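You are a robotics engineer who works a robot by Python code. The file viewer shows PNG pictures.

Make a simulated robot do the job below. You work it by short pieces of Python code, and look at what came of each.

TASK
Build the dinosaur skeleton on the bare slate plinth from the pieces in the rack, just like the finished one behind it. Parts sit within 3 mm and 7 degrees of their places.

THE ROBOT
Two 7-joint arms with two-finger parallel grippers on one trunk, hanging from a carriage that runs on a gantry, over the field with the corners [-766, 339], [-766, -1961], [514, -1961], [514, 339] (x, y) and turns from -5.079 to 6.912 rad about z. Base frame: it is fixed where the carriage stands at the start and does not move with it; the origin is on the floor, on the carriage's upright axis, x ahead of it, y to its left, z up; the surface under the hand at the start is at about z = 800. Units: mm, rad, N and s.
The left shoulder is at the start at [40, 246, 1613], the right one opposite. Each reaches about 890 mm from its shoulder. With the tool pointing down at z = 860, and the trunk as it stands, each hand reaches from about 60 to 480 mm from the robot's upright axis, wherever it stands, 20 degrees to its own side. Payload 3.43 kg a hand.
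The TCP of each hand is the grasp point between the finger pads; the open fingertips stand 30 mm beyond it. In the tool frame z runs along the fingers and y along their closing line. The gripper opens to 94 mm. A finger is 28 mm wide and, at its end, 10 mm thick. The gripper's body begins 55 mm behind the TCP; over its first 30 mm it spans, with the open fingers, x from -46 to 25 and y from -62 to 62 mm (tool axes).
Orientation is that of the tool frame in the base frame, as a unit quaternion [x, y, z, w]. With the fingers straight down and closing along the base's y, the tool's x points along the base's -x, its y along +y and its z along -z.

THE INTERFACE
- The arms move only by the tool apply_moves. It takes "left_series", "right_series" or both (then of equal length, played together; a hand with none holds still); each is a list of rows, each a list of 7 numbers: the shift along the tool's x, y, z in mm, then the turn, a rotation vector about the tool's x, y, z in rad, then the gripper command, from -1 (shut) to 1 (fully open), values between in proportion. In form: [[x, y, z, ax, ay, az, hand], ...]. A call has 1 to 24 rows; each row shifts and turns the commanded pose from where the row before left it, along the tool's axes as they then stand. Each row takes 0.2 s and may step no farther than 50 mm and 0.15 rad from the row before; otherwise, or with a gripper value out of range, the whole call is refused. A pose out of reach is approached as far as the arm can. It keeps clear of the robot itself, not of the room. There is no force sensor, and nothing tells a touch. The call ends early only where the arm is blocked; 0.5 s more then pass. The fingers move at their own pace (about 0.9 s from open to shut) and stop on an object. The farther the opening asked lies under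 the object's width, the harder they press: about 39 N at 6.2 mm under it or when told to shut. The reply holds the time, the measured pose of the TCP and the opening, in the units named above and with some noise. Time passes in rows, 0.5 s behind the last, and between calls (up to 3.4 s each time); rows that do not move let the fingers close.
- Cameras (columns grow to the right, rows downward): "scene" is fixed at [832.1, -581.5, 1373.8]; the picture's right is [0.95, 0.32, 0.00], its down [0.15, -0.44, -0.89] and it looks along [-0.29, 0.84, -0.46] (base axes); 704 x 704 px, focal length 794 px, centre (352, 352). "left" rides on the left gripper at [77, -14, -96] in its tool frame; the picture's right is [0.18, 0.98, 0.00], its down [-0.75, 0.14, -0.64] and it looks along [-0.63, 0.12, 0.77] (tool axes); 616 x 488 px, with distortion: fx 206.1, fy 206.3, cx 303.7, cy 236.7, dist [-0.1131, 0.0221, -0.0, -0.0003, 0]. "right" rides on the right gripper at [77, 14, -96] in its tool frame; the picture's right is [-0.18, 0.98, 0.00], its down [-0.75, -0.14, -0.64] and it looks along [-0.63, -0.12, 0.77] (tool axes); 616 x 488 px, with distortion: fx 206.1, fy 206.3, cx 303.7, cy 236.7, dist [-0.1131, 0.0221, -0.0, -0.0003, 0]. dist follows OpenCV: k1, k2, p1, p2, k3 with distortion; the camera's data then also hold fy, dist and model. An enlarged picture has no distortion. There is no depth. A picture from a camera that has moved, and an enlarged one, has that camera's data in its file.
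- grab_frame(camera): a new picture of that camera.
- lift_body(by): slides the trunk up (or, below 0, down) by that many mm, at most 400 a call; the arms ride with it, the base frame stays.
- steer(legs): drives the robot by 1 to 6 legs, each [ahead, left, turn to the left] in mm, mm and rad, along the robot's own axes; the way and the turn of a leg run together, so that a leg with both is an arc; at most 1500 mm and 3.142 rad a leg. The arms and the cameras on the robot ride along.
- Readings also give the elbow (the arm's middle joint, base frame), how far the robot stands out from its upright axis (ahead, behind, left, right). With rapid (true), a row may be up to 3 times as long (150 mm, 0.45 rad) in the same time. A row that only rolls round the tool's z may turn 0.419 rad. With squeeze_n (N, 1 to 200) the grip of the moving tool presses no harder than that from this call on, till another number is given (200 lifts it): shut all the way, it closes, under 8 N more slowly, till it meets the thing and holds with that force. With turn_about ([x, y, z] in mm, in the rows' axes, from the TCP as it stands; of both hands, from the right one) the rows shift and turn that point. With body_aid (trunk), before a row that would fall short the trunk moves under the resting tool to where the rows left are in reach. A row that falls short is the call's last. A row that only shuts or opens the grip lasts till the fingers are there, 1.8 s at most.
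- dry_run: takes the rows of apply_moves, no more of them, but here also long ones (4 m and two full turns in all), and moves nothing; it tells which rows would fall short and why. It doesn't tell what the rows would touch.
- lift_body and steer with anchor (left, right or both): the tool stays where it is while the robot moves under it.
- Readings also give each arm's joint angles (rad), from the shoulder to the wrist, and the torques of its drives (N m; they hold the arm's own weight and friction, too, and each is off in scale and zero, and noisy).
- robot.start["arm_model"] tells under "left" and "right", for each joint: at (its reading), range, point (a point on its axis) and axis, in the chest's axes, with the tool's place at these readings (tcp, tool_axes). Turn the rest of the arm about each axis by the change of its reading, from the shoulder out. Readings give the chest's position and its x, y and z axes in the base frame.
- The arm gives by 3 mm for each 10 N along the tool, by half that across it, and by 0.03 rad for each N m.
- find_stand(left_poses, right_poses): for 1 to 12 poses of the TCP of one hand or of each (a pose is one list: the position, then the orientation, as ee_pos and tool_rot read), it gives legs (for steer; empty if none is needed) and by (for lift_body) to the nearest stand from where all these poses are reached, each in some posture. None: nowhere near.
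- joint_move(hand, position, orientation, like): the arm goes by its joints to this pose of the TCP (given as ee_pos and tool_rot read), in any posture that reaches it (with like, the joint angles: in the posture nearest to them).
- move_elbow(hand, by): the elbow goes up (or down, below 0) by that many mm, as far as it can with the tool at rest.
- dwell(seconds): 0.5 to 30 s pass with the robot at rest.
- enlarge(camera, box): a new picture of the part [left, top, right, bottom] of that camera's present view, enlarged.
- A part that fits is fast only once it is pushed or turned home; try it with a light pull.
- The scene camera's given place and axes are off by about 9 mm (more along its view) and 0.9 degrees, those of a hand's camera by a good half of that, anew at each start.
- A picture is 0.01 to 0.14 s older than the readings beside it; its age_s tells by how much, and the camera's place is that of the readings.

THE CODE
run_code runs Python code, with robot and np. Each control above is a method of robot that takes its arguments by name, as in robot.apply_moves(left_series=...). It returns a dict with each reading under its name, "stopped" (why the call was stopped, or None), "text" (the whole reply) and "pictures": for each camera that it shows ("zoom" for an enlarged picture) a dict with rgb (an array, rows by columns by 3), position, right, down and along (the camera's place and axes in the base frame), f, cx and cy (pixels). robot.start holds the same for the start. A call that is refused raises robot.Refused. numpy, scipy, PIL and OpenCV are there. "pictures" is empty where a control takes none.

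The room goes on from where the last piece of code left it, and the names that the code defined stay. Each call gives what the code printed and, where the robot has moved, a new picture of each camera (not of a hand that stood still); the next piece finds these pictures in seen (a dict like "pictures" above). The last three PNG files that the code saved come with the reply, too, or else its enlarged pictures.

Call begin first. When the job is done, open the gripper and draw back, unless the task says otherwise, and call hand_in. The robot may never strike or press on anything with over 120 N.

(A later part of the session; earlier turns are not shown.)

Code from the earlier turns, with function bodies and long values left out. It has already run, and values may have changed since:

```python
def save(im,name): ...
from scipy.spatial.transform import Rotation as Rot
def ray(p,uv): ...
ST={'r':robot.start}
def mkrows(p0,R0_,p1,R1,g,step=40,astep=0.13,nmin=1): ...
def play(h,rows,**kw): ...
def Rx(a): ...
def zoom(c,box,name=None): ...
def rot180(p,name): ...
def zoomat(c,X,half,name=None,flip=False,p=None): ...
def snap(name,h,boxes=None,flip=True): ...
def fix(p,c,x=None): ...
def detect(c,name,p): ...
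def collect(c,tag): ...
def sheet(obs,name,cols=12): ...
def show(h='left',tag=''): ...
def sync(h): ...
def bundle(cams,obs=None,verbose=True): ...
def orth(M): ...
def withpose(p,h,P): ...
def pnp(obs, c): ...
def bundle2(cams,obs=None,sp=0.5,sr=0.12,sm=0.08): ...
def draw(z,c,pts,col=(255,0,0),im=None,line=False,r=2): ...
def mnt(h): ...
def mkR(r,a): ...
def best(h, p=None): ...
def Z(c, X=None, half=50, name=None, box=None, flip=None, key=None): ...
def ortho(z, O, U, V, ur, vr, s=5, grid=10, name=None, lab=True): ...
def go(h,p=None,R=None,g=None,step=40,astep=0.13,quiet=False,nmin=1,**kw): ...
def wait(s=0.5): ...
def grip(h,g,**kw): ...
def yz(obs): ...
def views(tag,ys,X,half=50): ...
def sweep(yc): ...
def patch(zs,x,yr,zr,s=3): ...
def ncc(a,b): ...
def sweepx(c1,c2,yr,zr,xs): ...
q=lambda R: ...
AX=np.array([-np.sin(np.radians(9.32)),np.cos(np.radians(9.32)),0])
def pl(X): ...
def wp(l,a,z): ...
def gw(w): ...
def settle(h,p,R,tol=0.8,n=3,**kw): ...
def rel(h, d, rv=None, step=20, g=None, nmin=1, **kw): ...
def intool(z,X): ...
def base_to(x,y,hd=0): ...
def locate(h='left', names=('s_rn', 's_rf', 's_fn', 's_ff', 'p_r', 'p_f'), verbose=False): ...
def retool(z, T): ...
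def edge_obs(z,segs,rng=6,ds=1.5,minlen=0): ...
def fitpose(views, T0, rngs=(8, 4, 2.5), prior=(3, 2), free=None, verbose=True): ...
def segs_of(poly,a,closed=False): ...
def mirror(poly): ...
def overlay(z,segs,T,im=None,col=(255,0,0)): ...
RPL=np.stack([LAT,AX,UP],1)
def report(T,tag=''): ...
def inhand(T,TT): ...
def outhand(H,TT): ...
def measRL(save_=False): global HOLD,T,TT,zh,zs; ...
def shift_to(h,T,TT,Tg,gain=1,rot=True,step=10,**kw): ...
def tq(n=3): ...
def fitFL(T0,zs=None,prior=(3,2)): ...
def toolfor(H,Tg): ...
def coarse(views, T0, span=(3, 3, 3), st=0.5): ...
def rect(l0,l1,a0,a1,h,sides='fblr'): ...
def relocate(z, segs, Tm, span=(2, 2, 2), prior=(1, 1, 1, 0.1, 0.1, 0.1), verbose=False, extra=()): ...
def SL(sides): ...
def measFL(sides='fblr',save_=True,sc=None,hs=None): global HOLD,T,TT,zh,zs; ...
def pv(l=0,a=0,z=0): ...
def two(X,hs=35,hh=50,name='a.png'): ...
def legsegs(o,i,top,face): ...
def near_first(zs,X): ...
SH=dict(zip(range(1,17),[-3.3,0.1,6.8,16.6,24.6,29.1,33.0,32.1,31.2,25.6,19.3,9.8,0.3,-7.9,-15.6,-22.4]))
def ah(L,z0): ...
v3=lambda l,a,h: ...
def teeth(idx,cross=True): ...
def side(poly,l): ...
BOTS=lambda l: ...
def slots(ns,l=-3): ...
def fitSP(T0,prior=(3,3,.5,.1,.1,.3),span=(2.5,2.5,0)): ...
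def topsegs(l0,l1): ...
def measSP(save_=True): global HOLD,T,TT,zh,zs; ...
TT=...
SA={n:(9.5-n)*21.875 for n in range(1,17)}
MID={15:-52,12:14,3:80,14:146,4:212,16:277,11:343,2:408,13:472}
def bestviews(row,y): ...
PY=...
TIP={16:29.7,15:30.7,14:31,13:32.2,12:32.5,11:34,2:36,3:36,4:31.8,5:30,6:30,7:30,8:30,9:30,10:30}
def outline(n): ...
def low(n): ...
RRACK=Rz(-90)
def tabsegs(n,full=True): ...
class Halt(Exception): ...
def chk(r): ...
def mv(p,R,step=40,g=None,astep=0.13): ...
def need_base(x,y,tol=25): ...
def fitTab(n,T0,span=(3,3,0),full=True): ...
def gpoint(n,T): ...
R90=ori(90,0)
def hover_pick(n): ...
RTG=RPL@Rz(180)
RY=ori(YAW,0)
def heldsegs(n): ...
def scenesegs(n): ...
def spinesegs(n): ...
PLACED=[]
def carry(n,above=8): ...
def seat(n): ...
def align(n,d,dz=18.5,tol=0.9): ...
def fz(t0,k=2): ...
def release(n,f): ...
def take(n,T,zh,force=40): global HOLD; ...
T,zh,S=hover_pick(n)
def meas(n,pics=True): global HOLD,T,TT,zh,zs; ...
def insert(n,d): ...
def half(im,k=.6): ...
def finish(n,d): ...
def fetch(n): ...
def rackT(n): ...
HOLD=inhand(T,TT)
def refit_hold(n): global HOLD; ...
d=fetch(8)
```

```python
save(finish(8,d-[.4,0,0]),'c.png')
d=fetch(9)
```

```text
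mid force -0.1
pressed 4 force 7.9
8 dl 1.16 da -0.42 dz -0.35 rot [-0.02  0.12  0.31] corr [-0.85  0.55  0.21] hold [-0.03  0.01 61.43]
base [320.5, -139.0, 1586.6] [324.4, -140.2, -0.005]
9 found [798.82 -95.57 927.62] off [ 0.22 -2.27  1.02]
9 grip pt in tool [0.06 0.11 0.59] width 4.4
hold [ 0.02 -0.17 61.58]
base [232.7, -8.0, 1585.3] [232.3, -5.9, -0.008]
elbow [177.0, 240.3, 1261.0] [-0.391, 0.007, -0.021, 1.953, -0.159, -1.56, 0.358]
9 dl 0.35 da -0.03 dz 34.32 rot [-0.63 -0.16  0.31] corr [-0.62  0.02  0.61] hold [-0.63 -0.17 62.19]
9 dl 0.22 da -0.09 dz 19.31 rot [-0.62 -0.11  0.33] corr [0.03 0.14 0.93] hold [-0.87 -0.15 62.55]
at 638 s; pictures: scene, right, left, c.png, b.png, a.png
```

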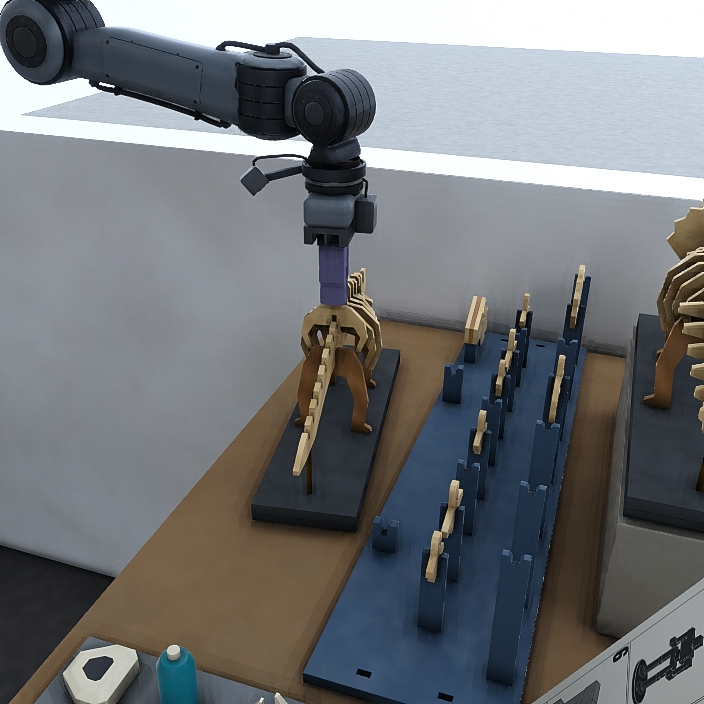

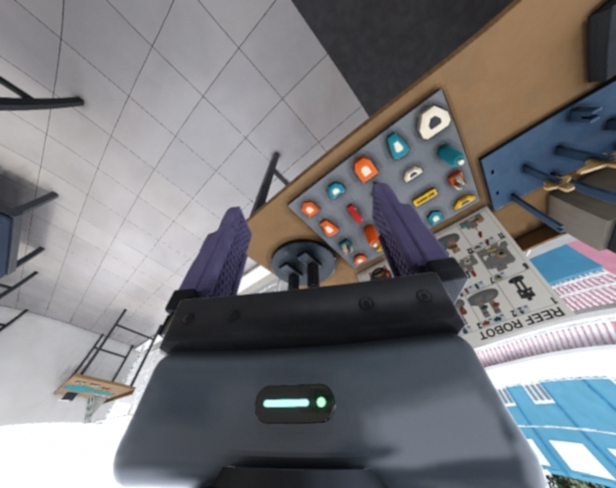

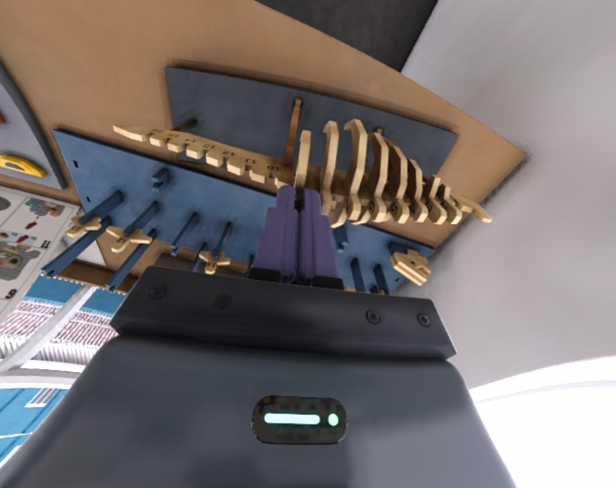

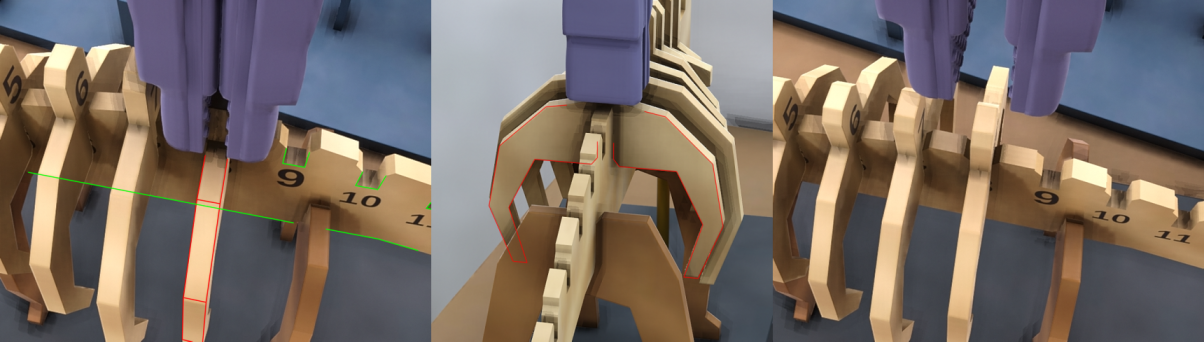

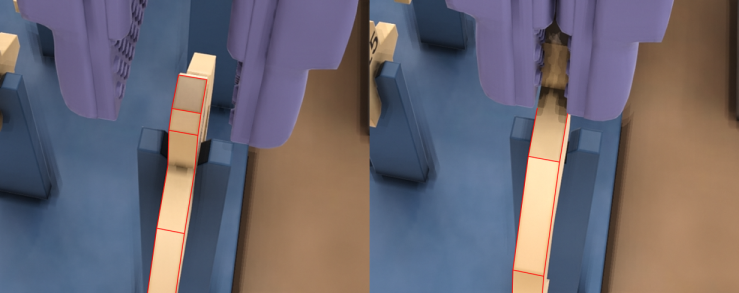

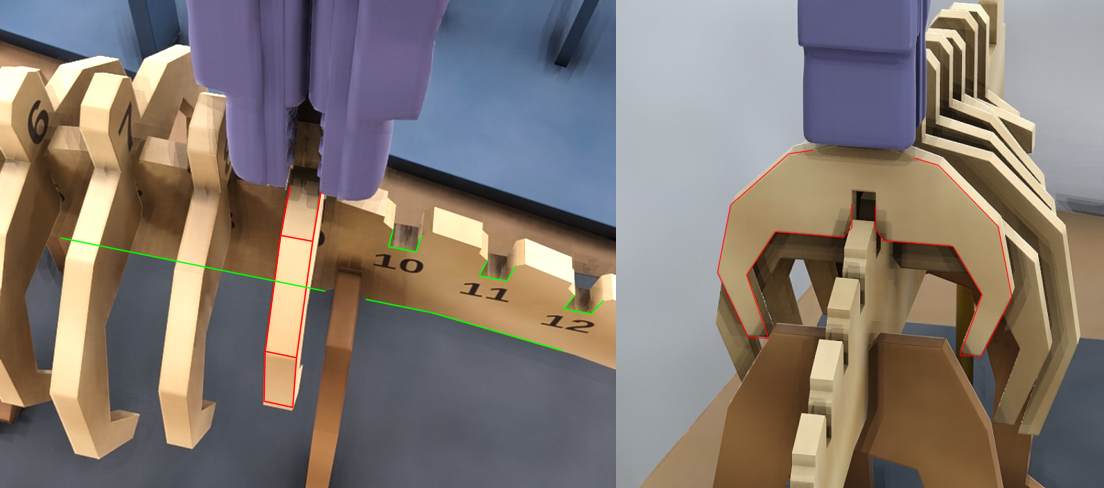

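```python
TIP.update({12:37,13:35})
def spinesegs(n):
    ns=[k for k in range(n-3,n+4) if 1<=k<=16 and k not in PLACED and k!=n]
    S=slots(ns)
    for A,B in BOTS(-3):
        a0,a1=max(A[1],B[1]),min(A[1],B[1]);lo,hi=max(a1,SA[n]-70),min(a0,SA[n]+(70 if n<10 else 0))
        if hi-lo>6: f=lambda a:A+(B-A)*(a-A[1])/(B[1]-A[1]);S.append((f(hi),f(lo)))
    if n>=14: S+=side([(-148,-11.1),(-162.5,-14.8),(-187,-26.9)],-3)
    if n>=15 or n==1:
        for k in ((n-1,n-2) if n>1 else (2,3)):
            for A,B in heldsegs(k):
                f=lambda X:np.array([-X[0],SA[k]-X[1],SH[k]-14+X[2]]);S.append((f(A),f(B)))
    return S
save(finish(9,d-[.4,0,0]),'c.png')
d=fetch(10)
```

```text
mid force 1.0
pressed 2 force 7.6
9 dl 0.75 da -0.24 dz -0.27 rot [-0.81 -0.34  0.32] corr [-0.64 -0.45  0.61] hold [-0.68 -0.17 62.11]
base [320.9, -31.1, 1585.9] [322.9, -27.3, -0.012]
10 found [799.31 200.75 926.52] off [ 0.71  0.05 -0.08]
10 grip pt in tool [ 0.44 -0.32 -0.76] width 4.7
hold [ 0.32 -0.12 61.26]
base [235.1, -28.4, 1586.6] [238.5, -27.7, -0.012]
elbow [181.4, 223.1, 1260.9] [-0.38, 0.028, -0.063, 1.927, -0.033, -1.543, 0.276]
10 dl 1.96 da -0.28 dz 32.91 rot [-0.1  -0.18  0.35] corr [-0.63  0.72  0.69] hold [-0.71 -0.08 62.79]
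10 dl -0.42 da 0.04 dz 19.44 rot [-0.17 -0.36  0.39] corr [-0.05  0.48  1.37] hold [-0.8  -0.07 63.1 ]
at 673 s; pictures: scene, right, left, c.png, b.png, a.png
```

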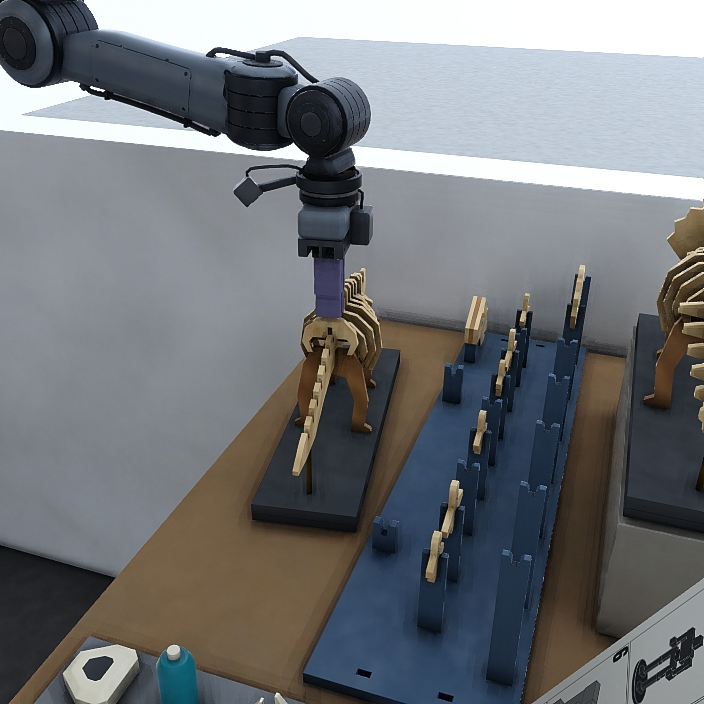

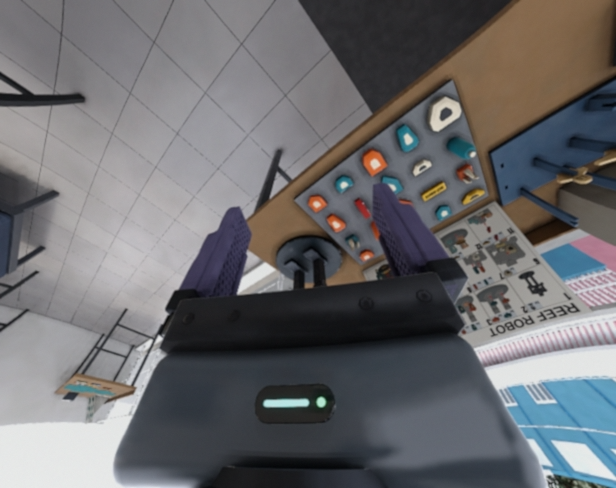

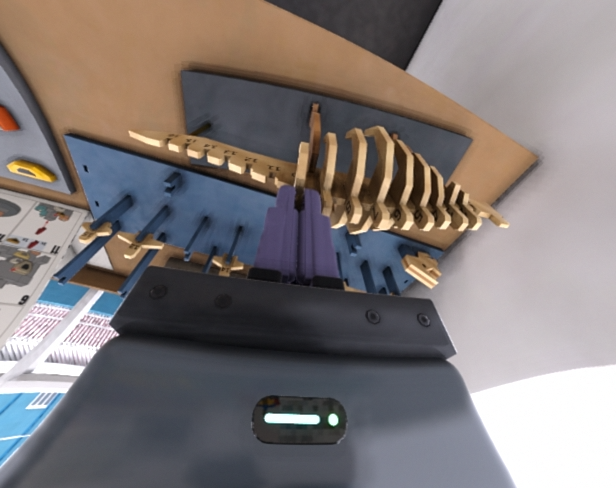

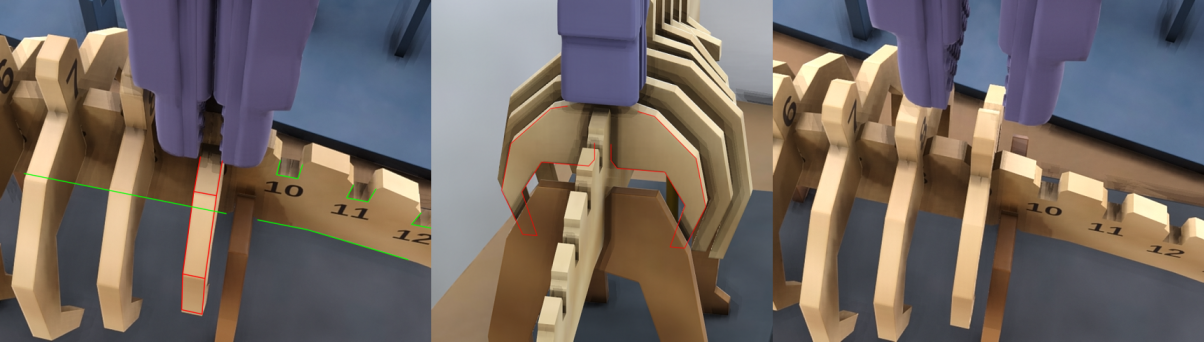

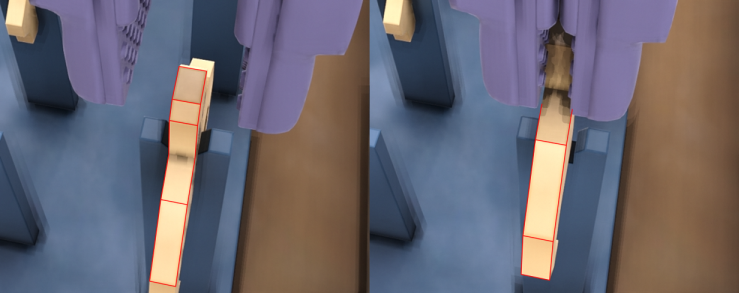

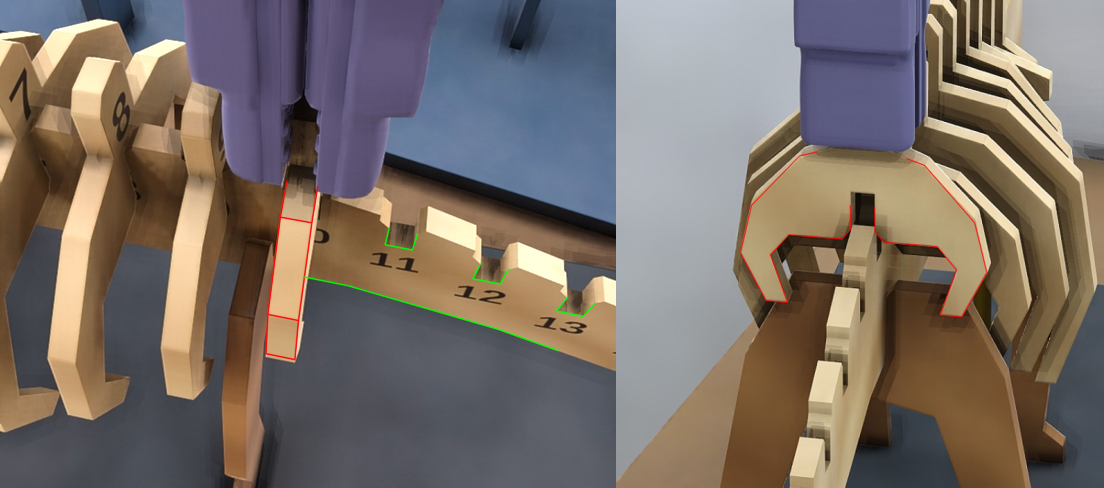

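```python
save(finish(10,d-[.4,0,0]),'c.png')
d=fetch(11)
```

```text
mid force -0.2
pressed 6 force 10.2
10 dl 1.01 da 0.06 dz -0.28 rot [-0.13 -0.25  0.3 ] corr [-1.49  0.9   1.89] hold [-1.02 -0.05 62.52]
base [300.3, -30.9, 1585.9] [299.0, -31.3, -0.01]
11 found [728.96 339.98 877.28] off [-0.04 -0.12 -0.02]
11 grip pt in tool [ 0.01 -0.13 -0.24] width 4.8
hold [-0.02 -0.24 64.25]
base [234.1, -49.5, 1586.1] [232.0, -54.3, -0.011]
elbow [181.7, 209.5, 1260.1] [-0.374, 0.035, -0.091, 1.913, 0.072, -1.534, 0.201]
11 dl 0.23 da -0.76 dz 34.98 rot [ 0.02 -0.61  0.1 ] corr [-1.58  0.92  1.87] hold [-1.07 -0.21 64.38]
11 dl -0.19 da 0.07 dz 18.53 rot [-0.11 -0.18  0.02] corr [-0.41  1.33  0.8 ] hold [-0.4  -0.31 63.55]
at 713 s; pictures: scene, right, left, c.png, b.png, a.png
```

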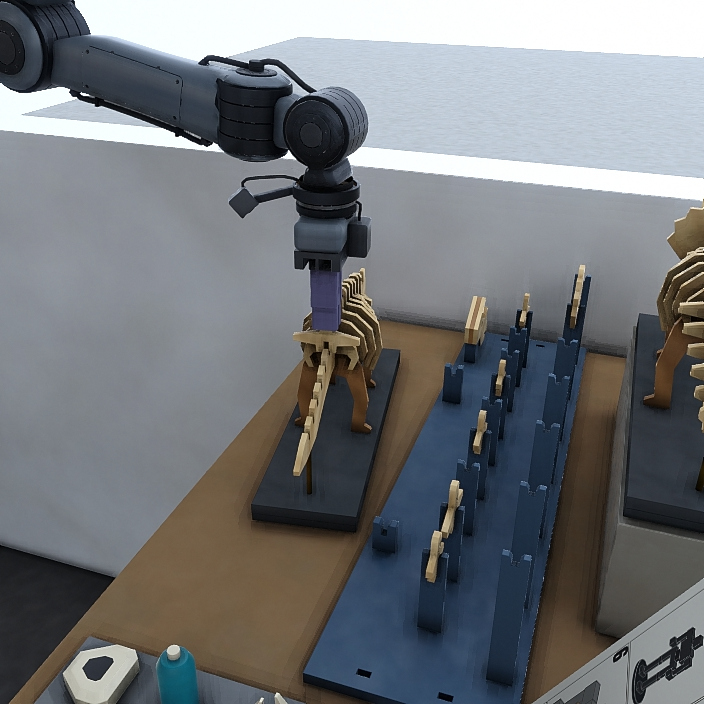

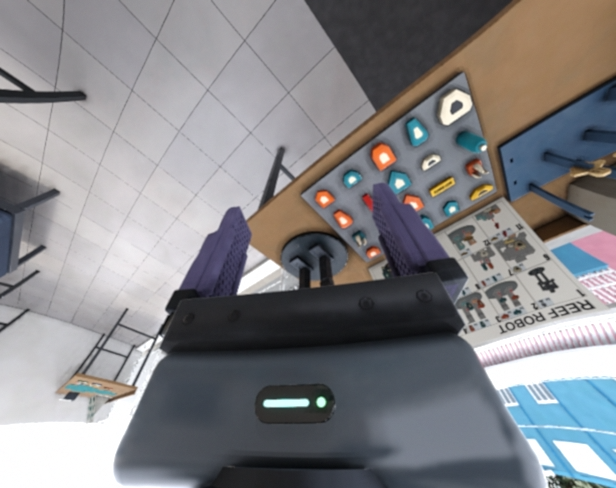

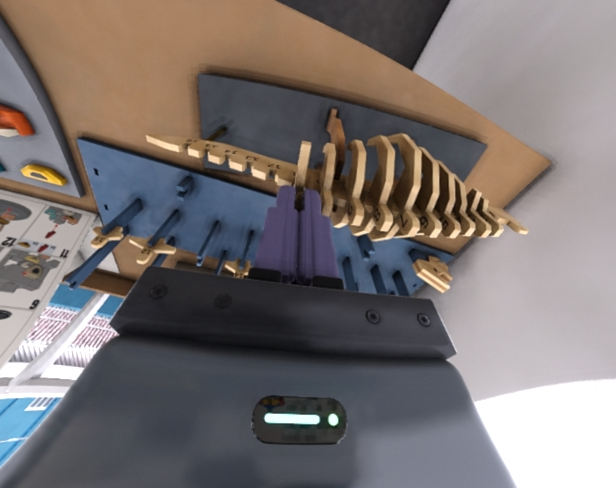

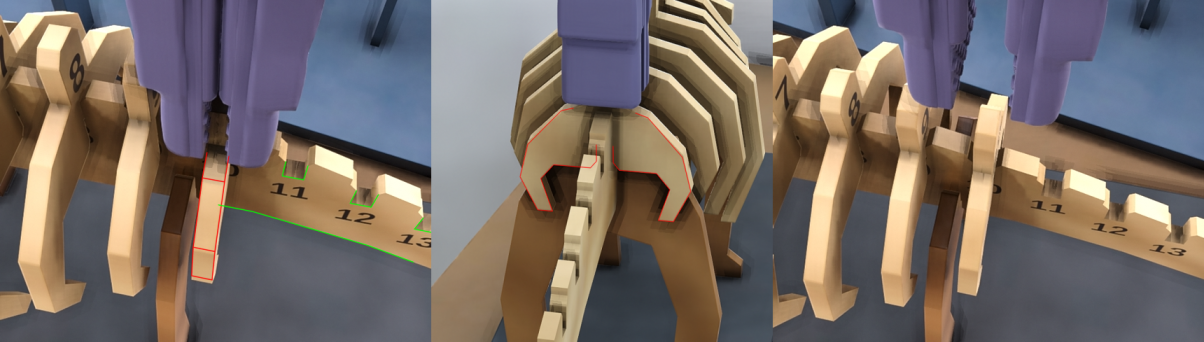

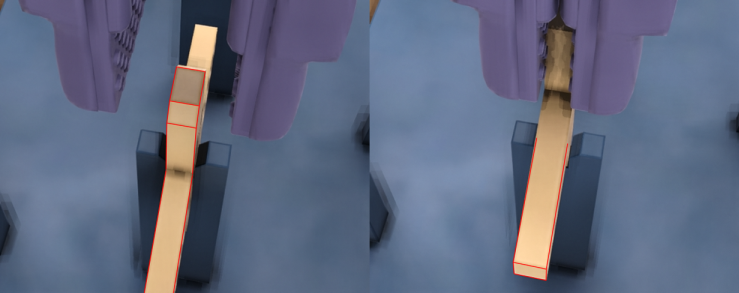

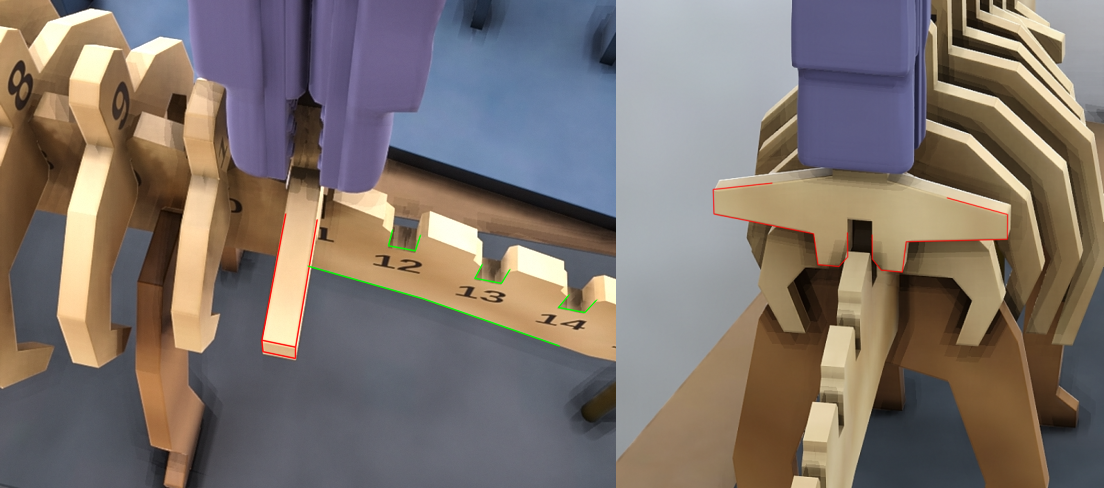

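```python
save(finish(11,d-[.4,0,0]),'c.png')
d=fetch(12)
```

```text
mid force 0.0
pressed 6 force 10.4
11 dl 1.38 da -0.36 dz -0.23 rot [-0.26 -0.12  0.05] corr [-2.26  0.7   1.33] hold [-0.92 -0.25 63.56]
base [298.7, -138.8, 1586.6] [299.1, -142.4, -0.011]
12 found [729.91   2.92 885.09] off [ 0.91 -6.48  7.79]
12 grip pt in tool [ 0.35 -0.04 -0.56] width 4.6
hold [ 0.39 -0.42 66.45]
base [236.1, -73.7, 1586.7] [234.5, -73.2, -0.009]
elbow [186.7, 181.0, 1256.8] [-0.36, 0.03, -0.098, 1.885, 0.166, -1.525, 0.108]
12 dl 0.62 da 0.42 dz 37.26 rot [-0.06 -0.14 -0.08] corr [-0.16  0.6   0.86] hold [-0.55 -0.69 64.47]
12 dl 1.91 da -1.20 dz 23.98 rot [ 0.19  0.78 -0.13] corr [-0.52 -0.86  1.85] hold [ 0.06 -0.62 64.06]
12 dl 6.56 da -0.41 dz 17.57 rot [-0.21 -1.07 -0.55] corr [ 0.07 -1.12  0.01] hold [-0.99 -0.34 66.54]
12 dl 0.69 da -0.10 dz 16.95 rot [-0.31 -1.62 -0.11] corr [-0.56 -1.75 -0.52] hold [-1.57 -0.26 67.15]
at 756 s; pictures: scene, right, left, c.png, b.png, a.png
```

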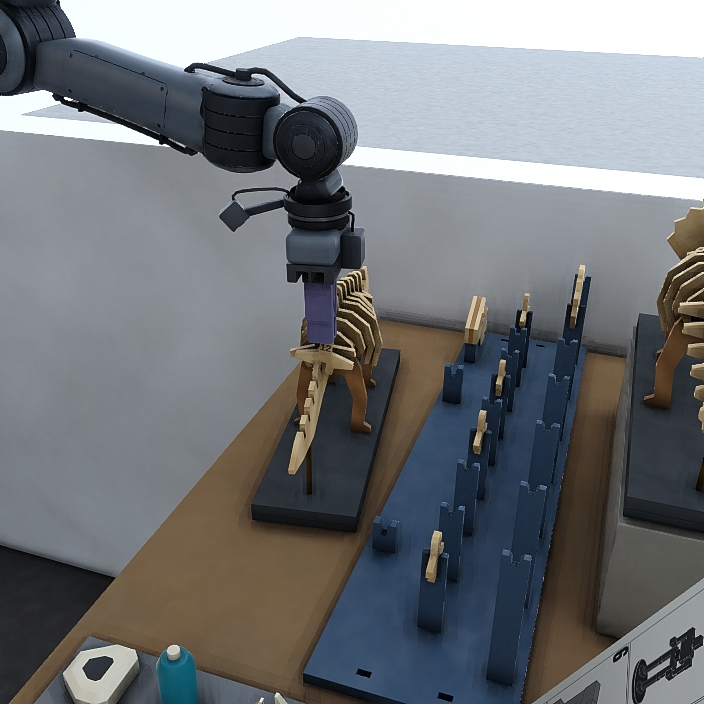

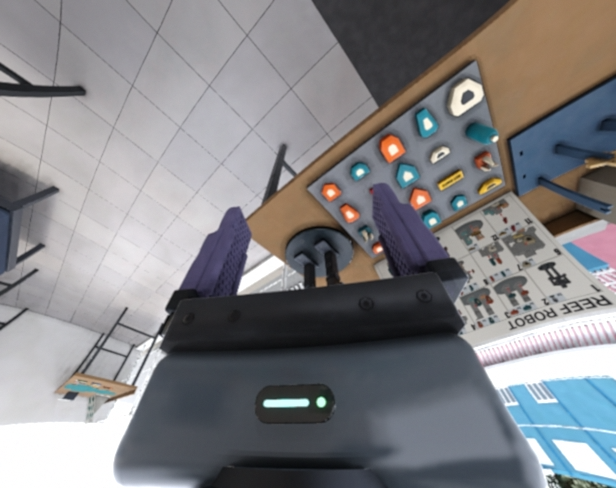

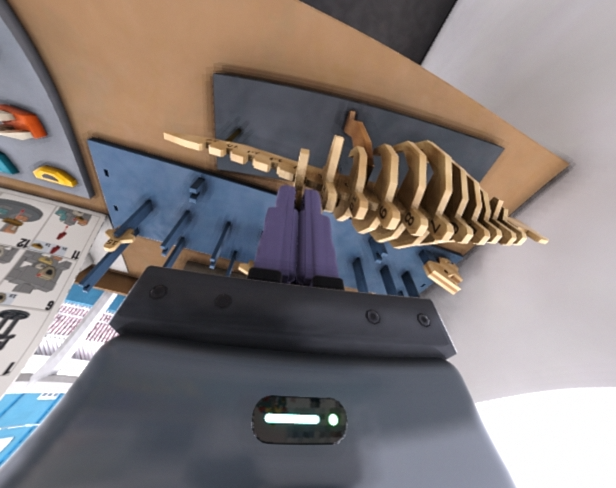

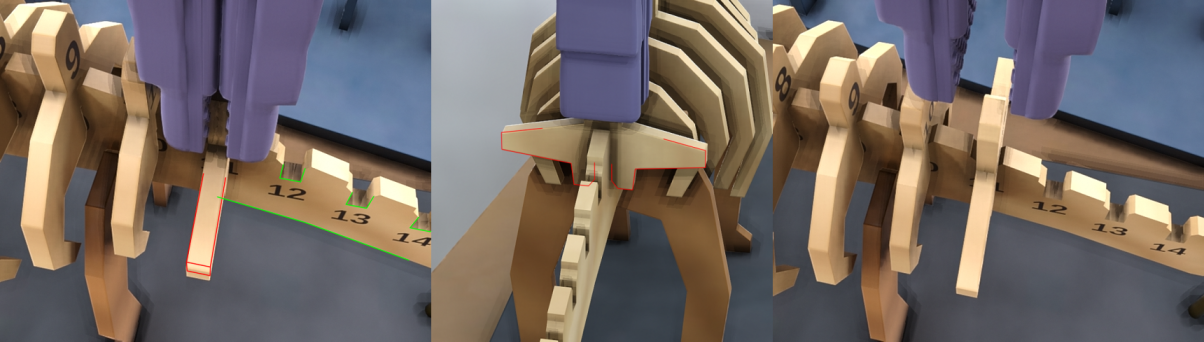

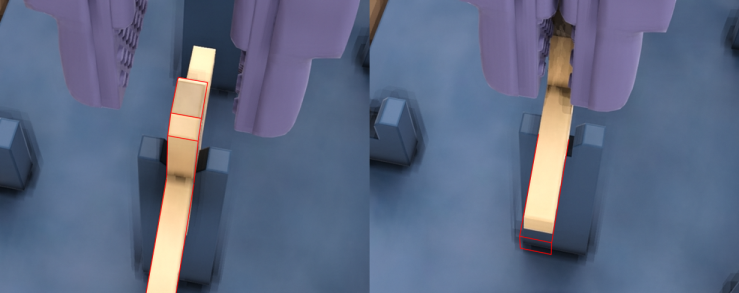

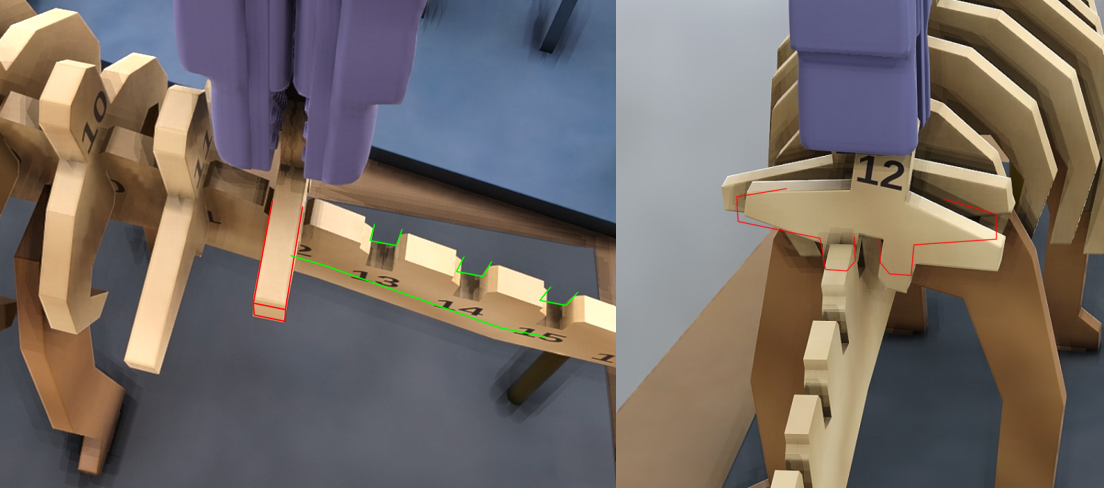

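```python
print(tq(3),ST['r']['left_width'],pl(best('left')[0]))
a=Z('scene',wp(0,-40,885),110,'a.png')
b=Z('left',wp(-10,-20,900),160,'b.png')
c=Z('scene',wp(0,40,835),60,'c.png')
```

```text
[-3.91  0.77 -0.86  1.21  0.12 -0.86 -0.03] 4.6 [  -2.34  -53.4  1002.68]
at 758 s; pictures: scene, a.png, b.png, c.png
```

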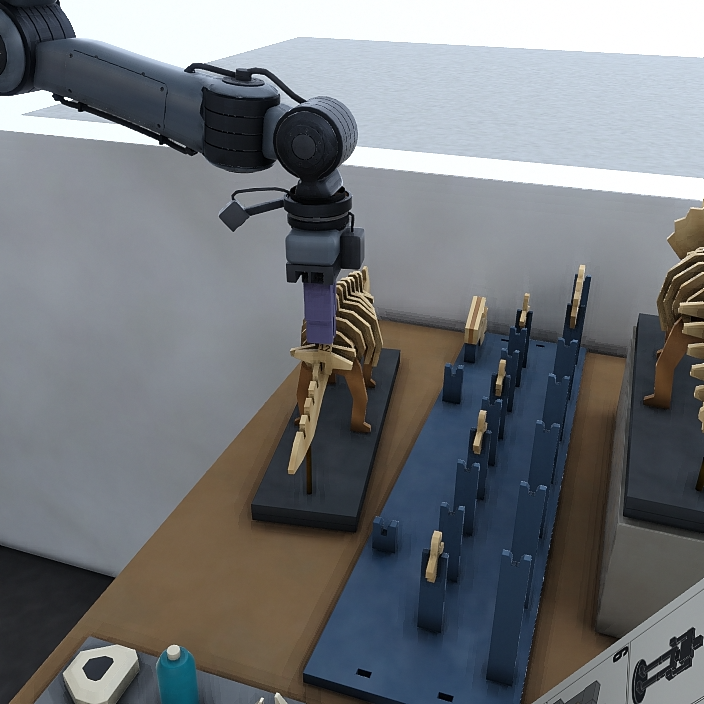

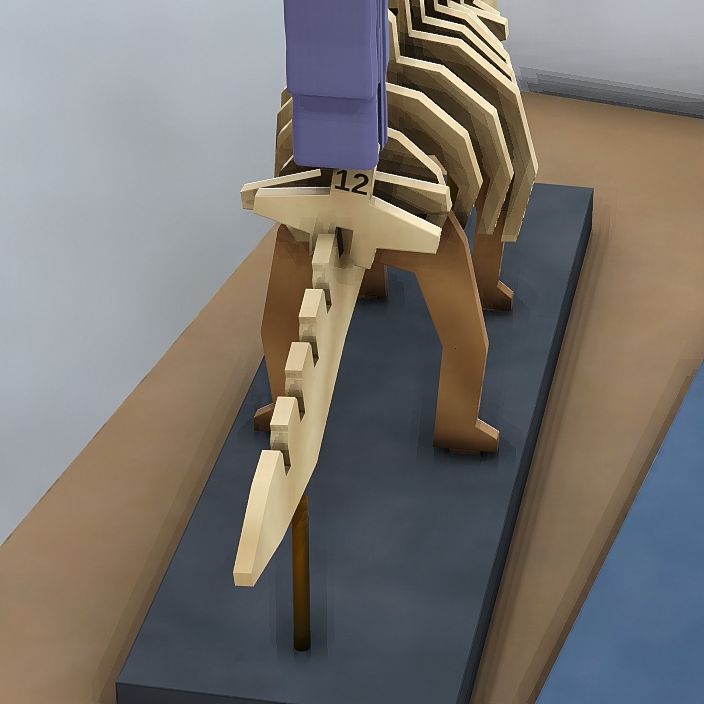

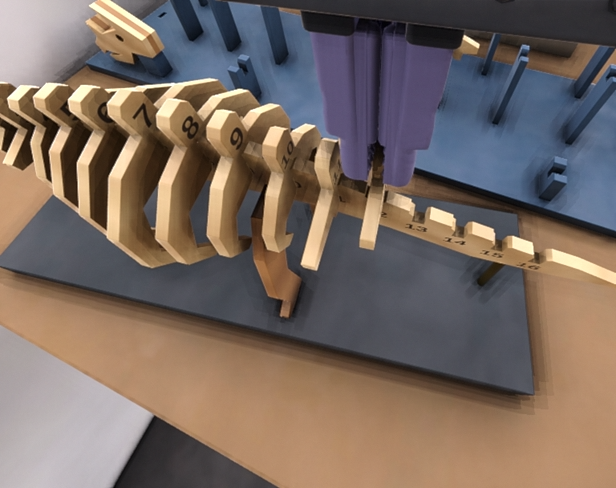

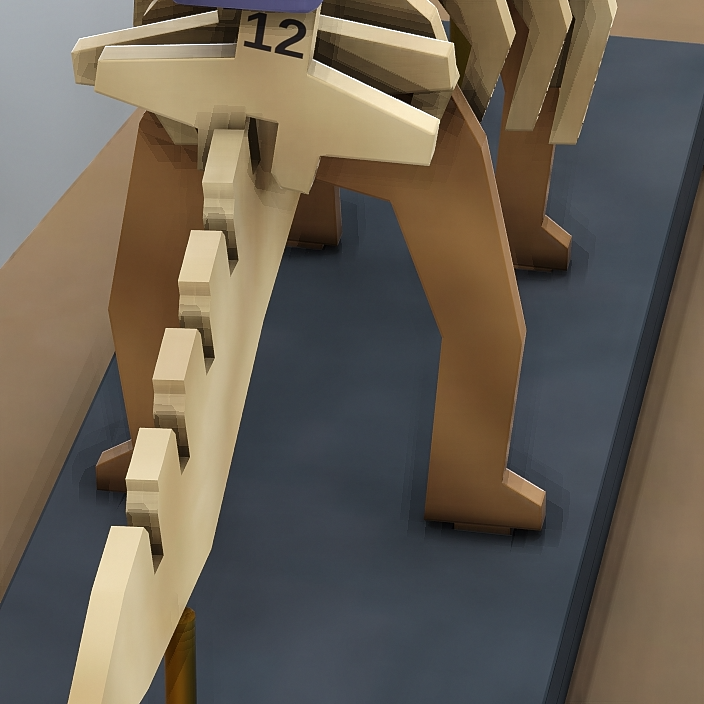

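```python
ims=[]
chk(rel('left',pv(5,0,2),step=1));wait();print(tq(2),pl(best('left')[0]));ims.append(half(Z('scene',wp(0,-40,885),110)['rgb'],.8))
chk(rel('left',pv(0,0,6),step=1.5));wait();print(tq(2),pl(best('left')[0]));ims.append(half(Z('scene',wp(0,-40,885),110)['rgb'],.8))
save(np.hstack(ims),'a.png')
c=Z('scene',wp(0,40,835),60,'c.png')
```

```text
[ 3.    0.06 -0.93  6.77  0.05 -0.15  0.  ] [ -3.3  -52.46 998.72]
[ 4.28 -0.33 -0.92  7.68 -0.01  0.04 -0.03] [  -3.86  -52.43 1003.93]
at 763 s; pictures: scene, a.png, c.png
```

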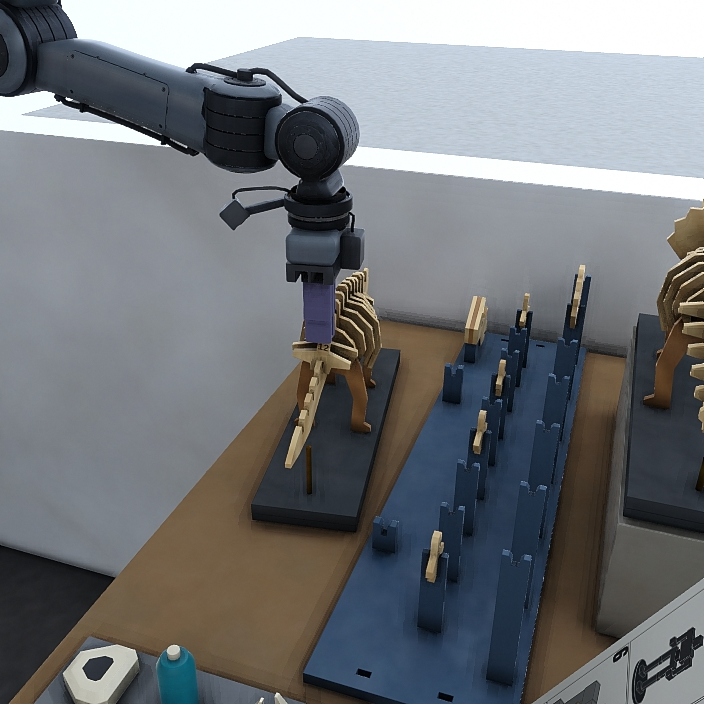

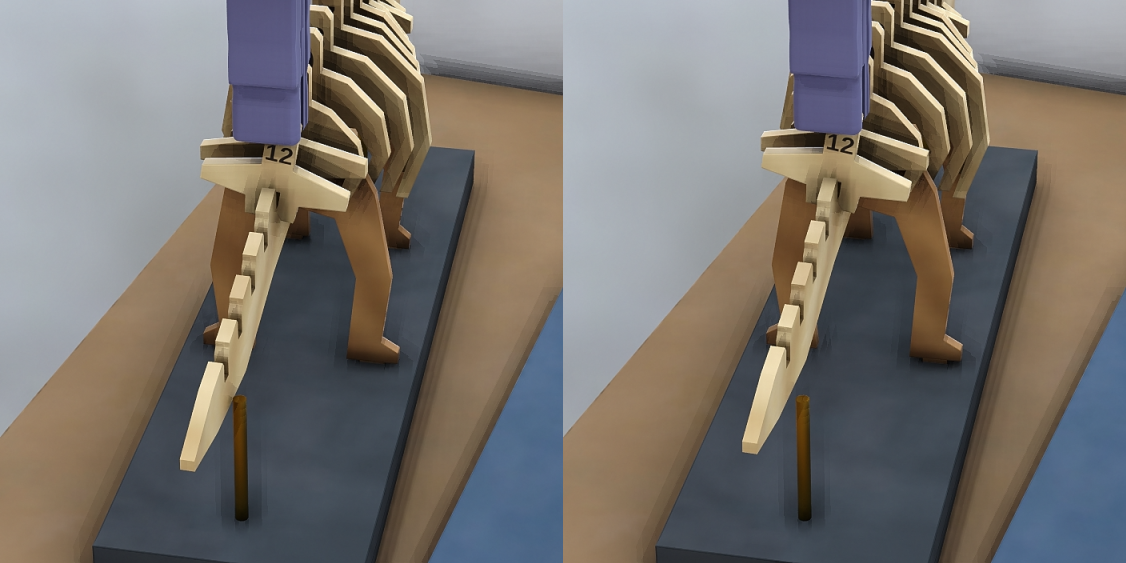

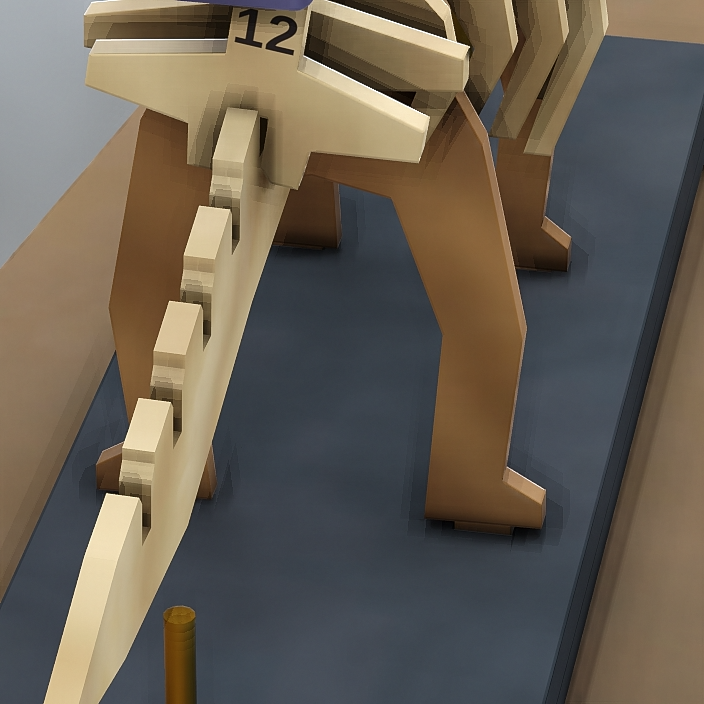

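```python
def hitp(z,uv,O,N):
    o,d=ray(z,uv);return o+d*((np.array(O)-o)@N)/(d@N)
O=wp(0,SA[12]-3,0)
pts=[pl(hitp(c,uv,O,AX)) for uv in [(86,86),(420,162),(189,163),(299,189),(88,54),(427,134)]]
print(np.array(pts));roll=np.degrees(np.arctan2(pts[1][2]-pts[0][2],pts[1][0]-pts[0][0]));print('roll',roll)
org=(pts[2]+pts[3])/2;T0=(wp(org[0],SA[12],org[2]),Rot.from_rotvec(-np.radians(roll)*AX).as_matrix()@RTG)
zs=Z('scene',T0[0]+[0,0,5],55);V=[(zs,scenesegs(12))]
T12=fitpose(V,coarse(V,T0,(1,0,1)),rngs=(4,2.5),prior=(2,.05,2,.03,2,.03));print(pl(T12[0]),'seat',seat(12),np.degrees(Rot.from_matrix(T12[1]@RTG.T).as_rotvec())@RPL)
B=best('left');print('tool',pl(B[0]),np.degrees(Rot.from_matrix(B[1]@RY.T).as_rotvec())@RPL)
zt=Z('scene',wp(0,-110,905),70);SPt=teeth(range(11,17))+BOTS(3)[5:]
T0=(wp(-1.5,0,925),Rot.from_rotvec(np.radians([-1.5,3,-2])@RPL.T).as_matrix()@RPL);V=[(zt,SPt)]
Tt=fitpose(V,coarse(V,T0,(4,0,4)),rngs=(10,6,3),prior=(3,.1,3,2,4,3));report(Tt,'spine')
save(np.hstack([overlay(zs,scenesegs(12),T12),overlay(zt,SPt,Tt)]),'a.png')
```

```text
[[-33.47 -57.69 949.84]
 [ 31.04 -57.69 940.15]
 [-13.69 -57.69 935.2 ]
 [  7.7  -57.69 931.8 ]
 [-32.9  -57.69 956.77]
 [ 32.33 -57.69 946.32]]
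roll -8.544086808416676
fit n [74] med px 0.43
[ -3.34 -54.72 933.27] seat 919.0999999999999 [0.05 8.87 0.  ]
tool [  -3.86  -52.43 1003.93] [0.08 0.04 0.  ]
fit n [218] med px 0.1
spine l,a,z [ -1.56   0.32 927.73] rot(l,a,z) deg [-0.91  1.   -1.49]
at 763 s; pictures: a.png
```

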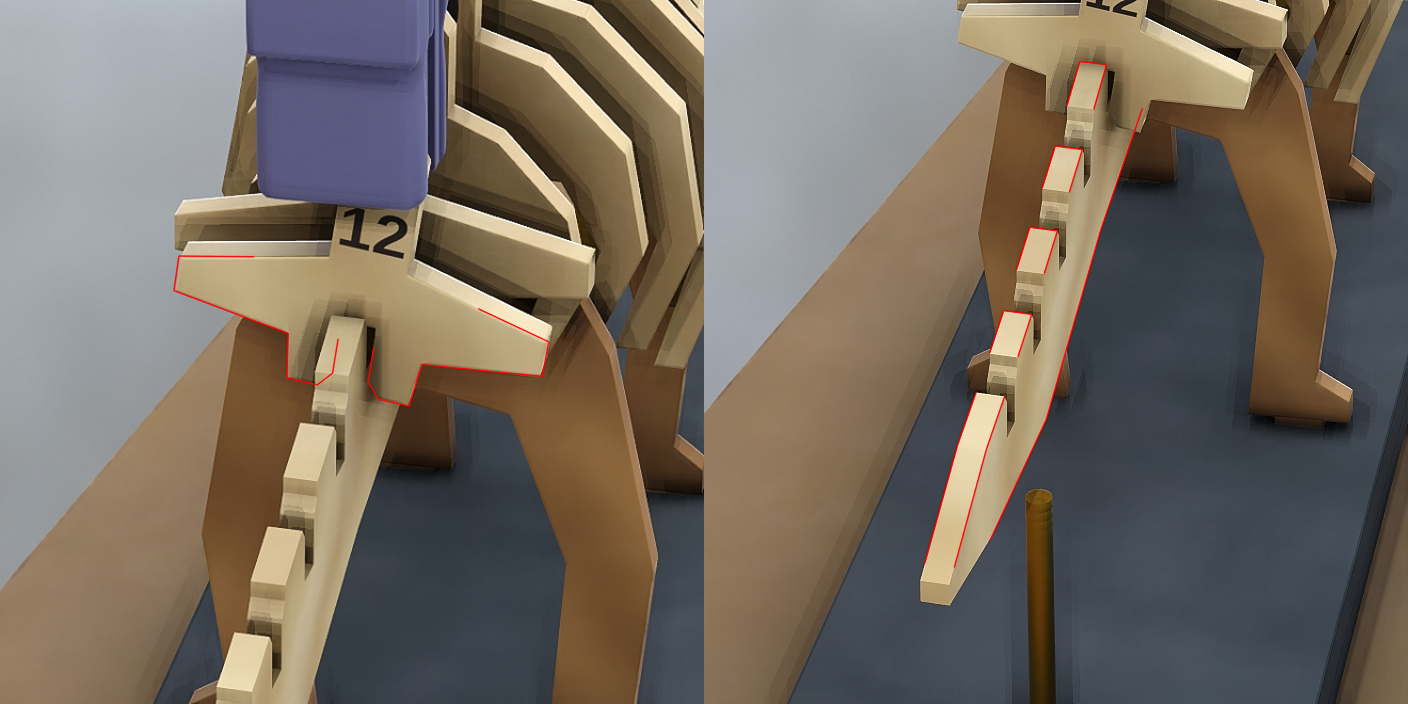

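```python
def state(save_=True,n=12,T0=None):
    global T12,Tt
    B=best('left');T0=T0 or outhand(H12,B)
    zs=Z('scene',T0[0]+[0,0,5],55);V=[(zs,scenesegs(n))]
    T12=fitpose(V,coarse(V,T0,(3,0,3)),rngs=(8,4,2.5),prior=(2,.05,2,.03,2,.03));print('piece',pl(T12[0])-[0,SA[n],seat(n)],np.degrees(Rot.from_matrix(T12[1]@RTG.T).as_rotvec())@RPL)
    zt=Z('scene',wp(0,-110,905),70);V=[(zt,SPt)];best_=None
    Tt=fitpose(V,coarse(V,(wp(0,0,924),RPL),(4,0,4)),rngs=(10,6,3),prior=(3,.1,3,2,4,3));report(Tt,'spine')
    if save_: save(half(np.hstack([overlay(zs,scenesegs(n),T12),overlay(zt,SPt,Tt)]),.85),'a.png')
H12=inhand(T12,B)
piv=T12[0]+T12[1]@[0,0,5];D=Rot.from_rotvec(np.radians(-8.9)*AX).as_matrix()
newp=wp(0.3,pl(piv)[1],piv[2]-4.5)
P=newp+D@(B[0]-piv);R=D@B[1]
chk(play('left',mkrows(B[0],B[1],P,R,-1,1.2,0.015)));wait();print(tq(2))
state()
```

```text
[ 2.17  0.25 -0.69  7.68  0.03  0.18 -0.05]
fit n [73] med px 0.52
piece [ 0.52 -1.11  9.87] [-0.05  0.19 -0.05]
fit n [219] med px 0.1
spine l,a,z [  0.44  -0.15 924.86] rot(l,a,z) deg [ 0.12  0.15 -0.29]
at 767 s; pictures: scene, left, a.png
```

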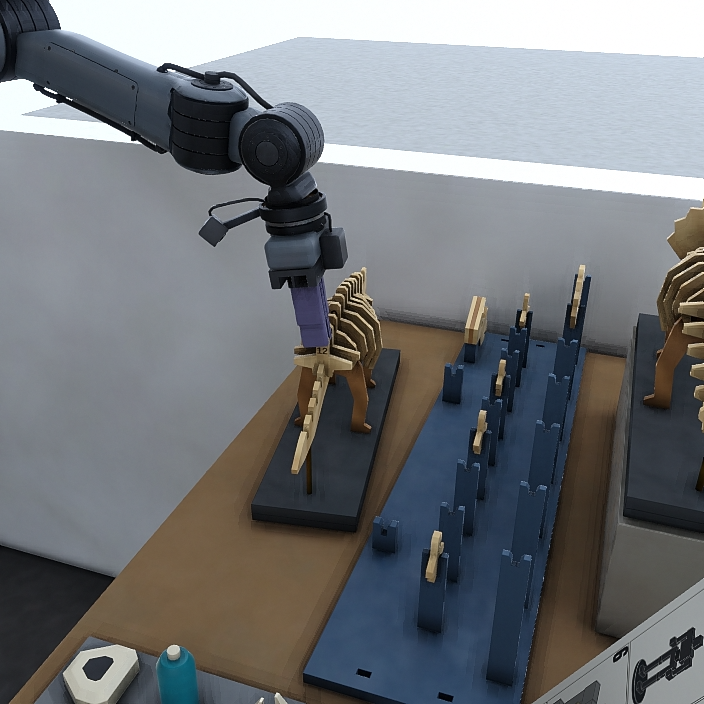

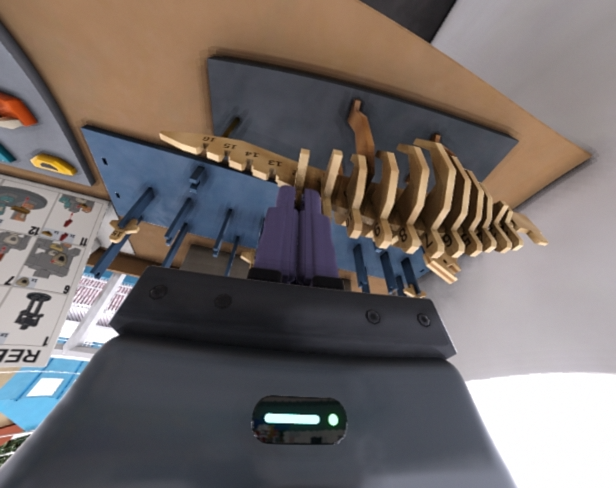

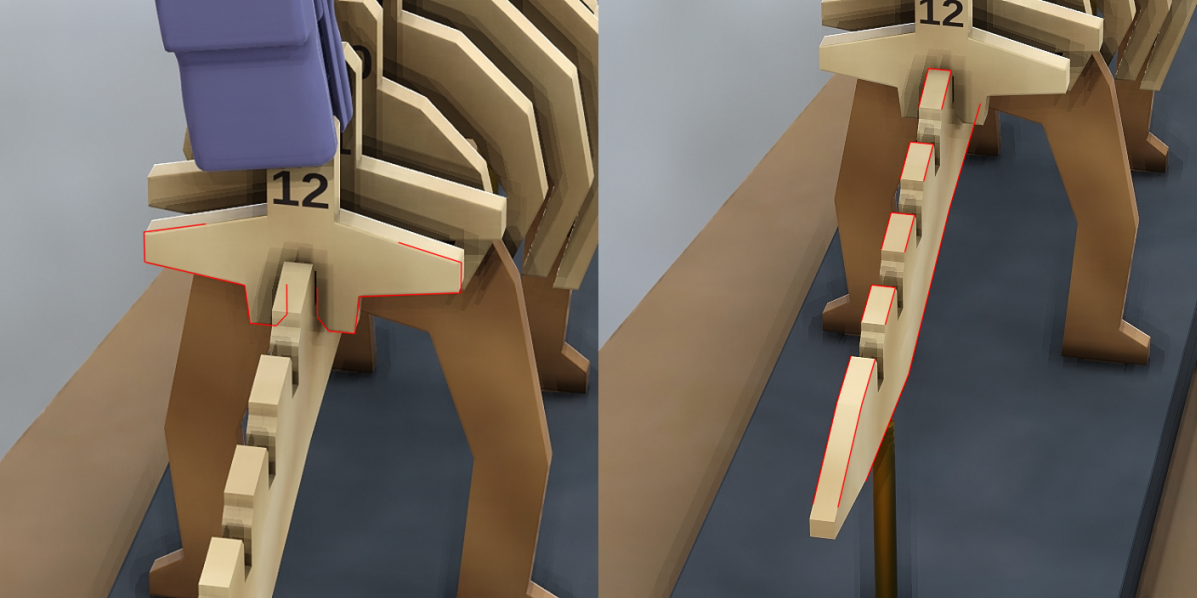

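```python
t0=tq(2)
chk(rel('left',pv(0,0.5,-5),step=1.5));print(fz(t0));state(False)
chk(rel('left',pv(0,0,-5),step=1.5));f=fz(t0);print(f);down=0
while f<7 and down<8:
    chk(rel('left',pv(0,0,-2),step=2));down+=2;f=fz(t0)
print(down,f);state()
c=Z('scene',wp(0,40,835),60,'c.png')
```

```text
-0.04411764705882259
fit n [68] med px 0.41
piece [ 0.38 -0.52  5.01] [-0.14  0.16 -0.1 ]
fit n [216] med px 0.1
spine l,a,z [  0.41  -0.15 924.71] rot(l,a,z) deg [ 0.09  0.07 -0.28]
4.308823529411764
2 8.661764705882353
fit n [63] med px 0.42
piece [ 1.14 -0.2   1.32] [-0.11  0.28 -0.07]
fit n [218] med px 0.09
spine l,a,z [  0.89  -0.06 925.  ] rot(l,a,z) deg [ 0.03  1.2  -0.04]
at 774 s; pictures: scene, left, a.png, c.png
```

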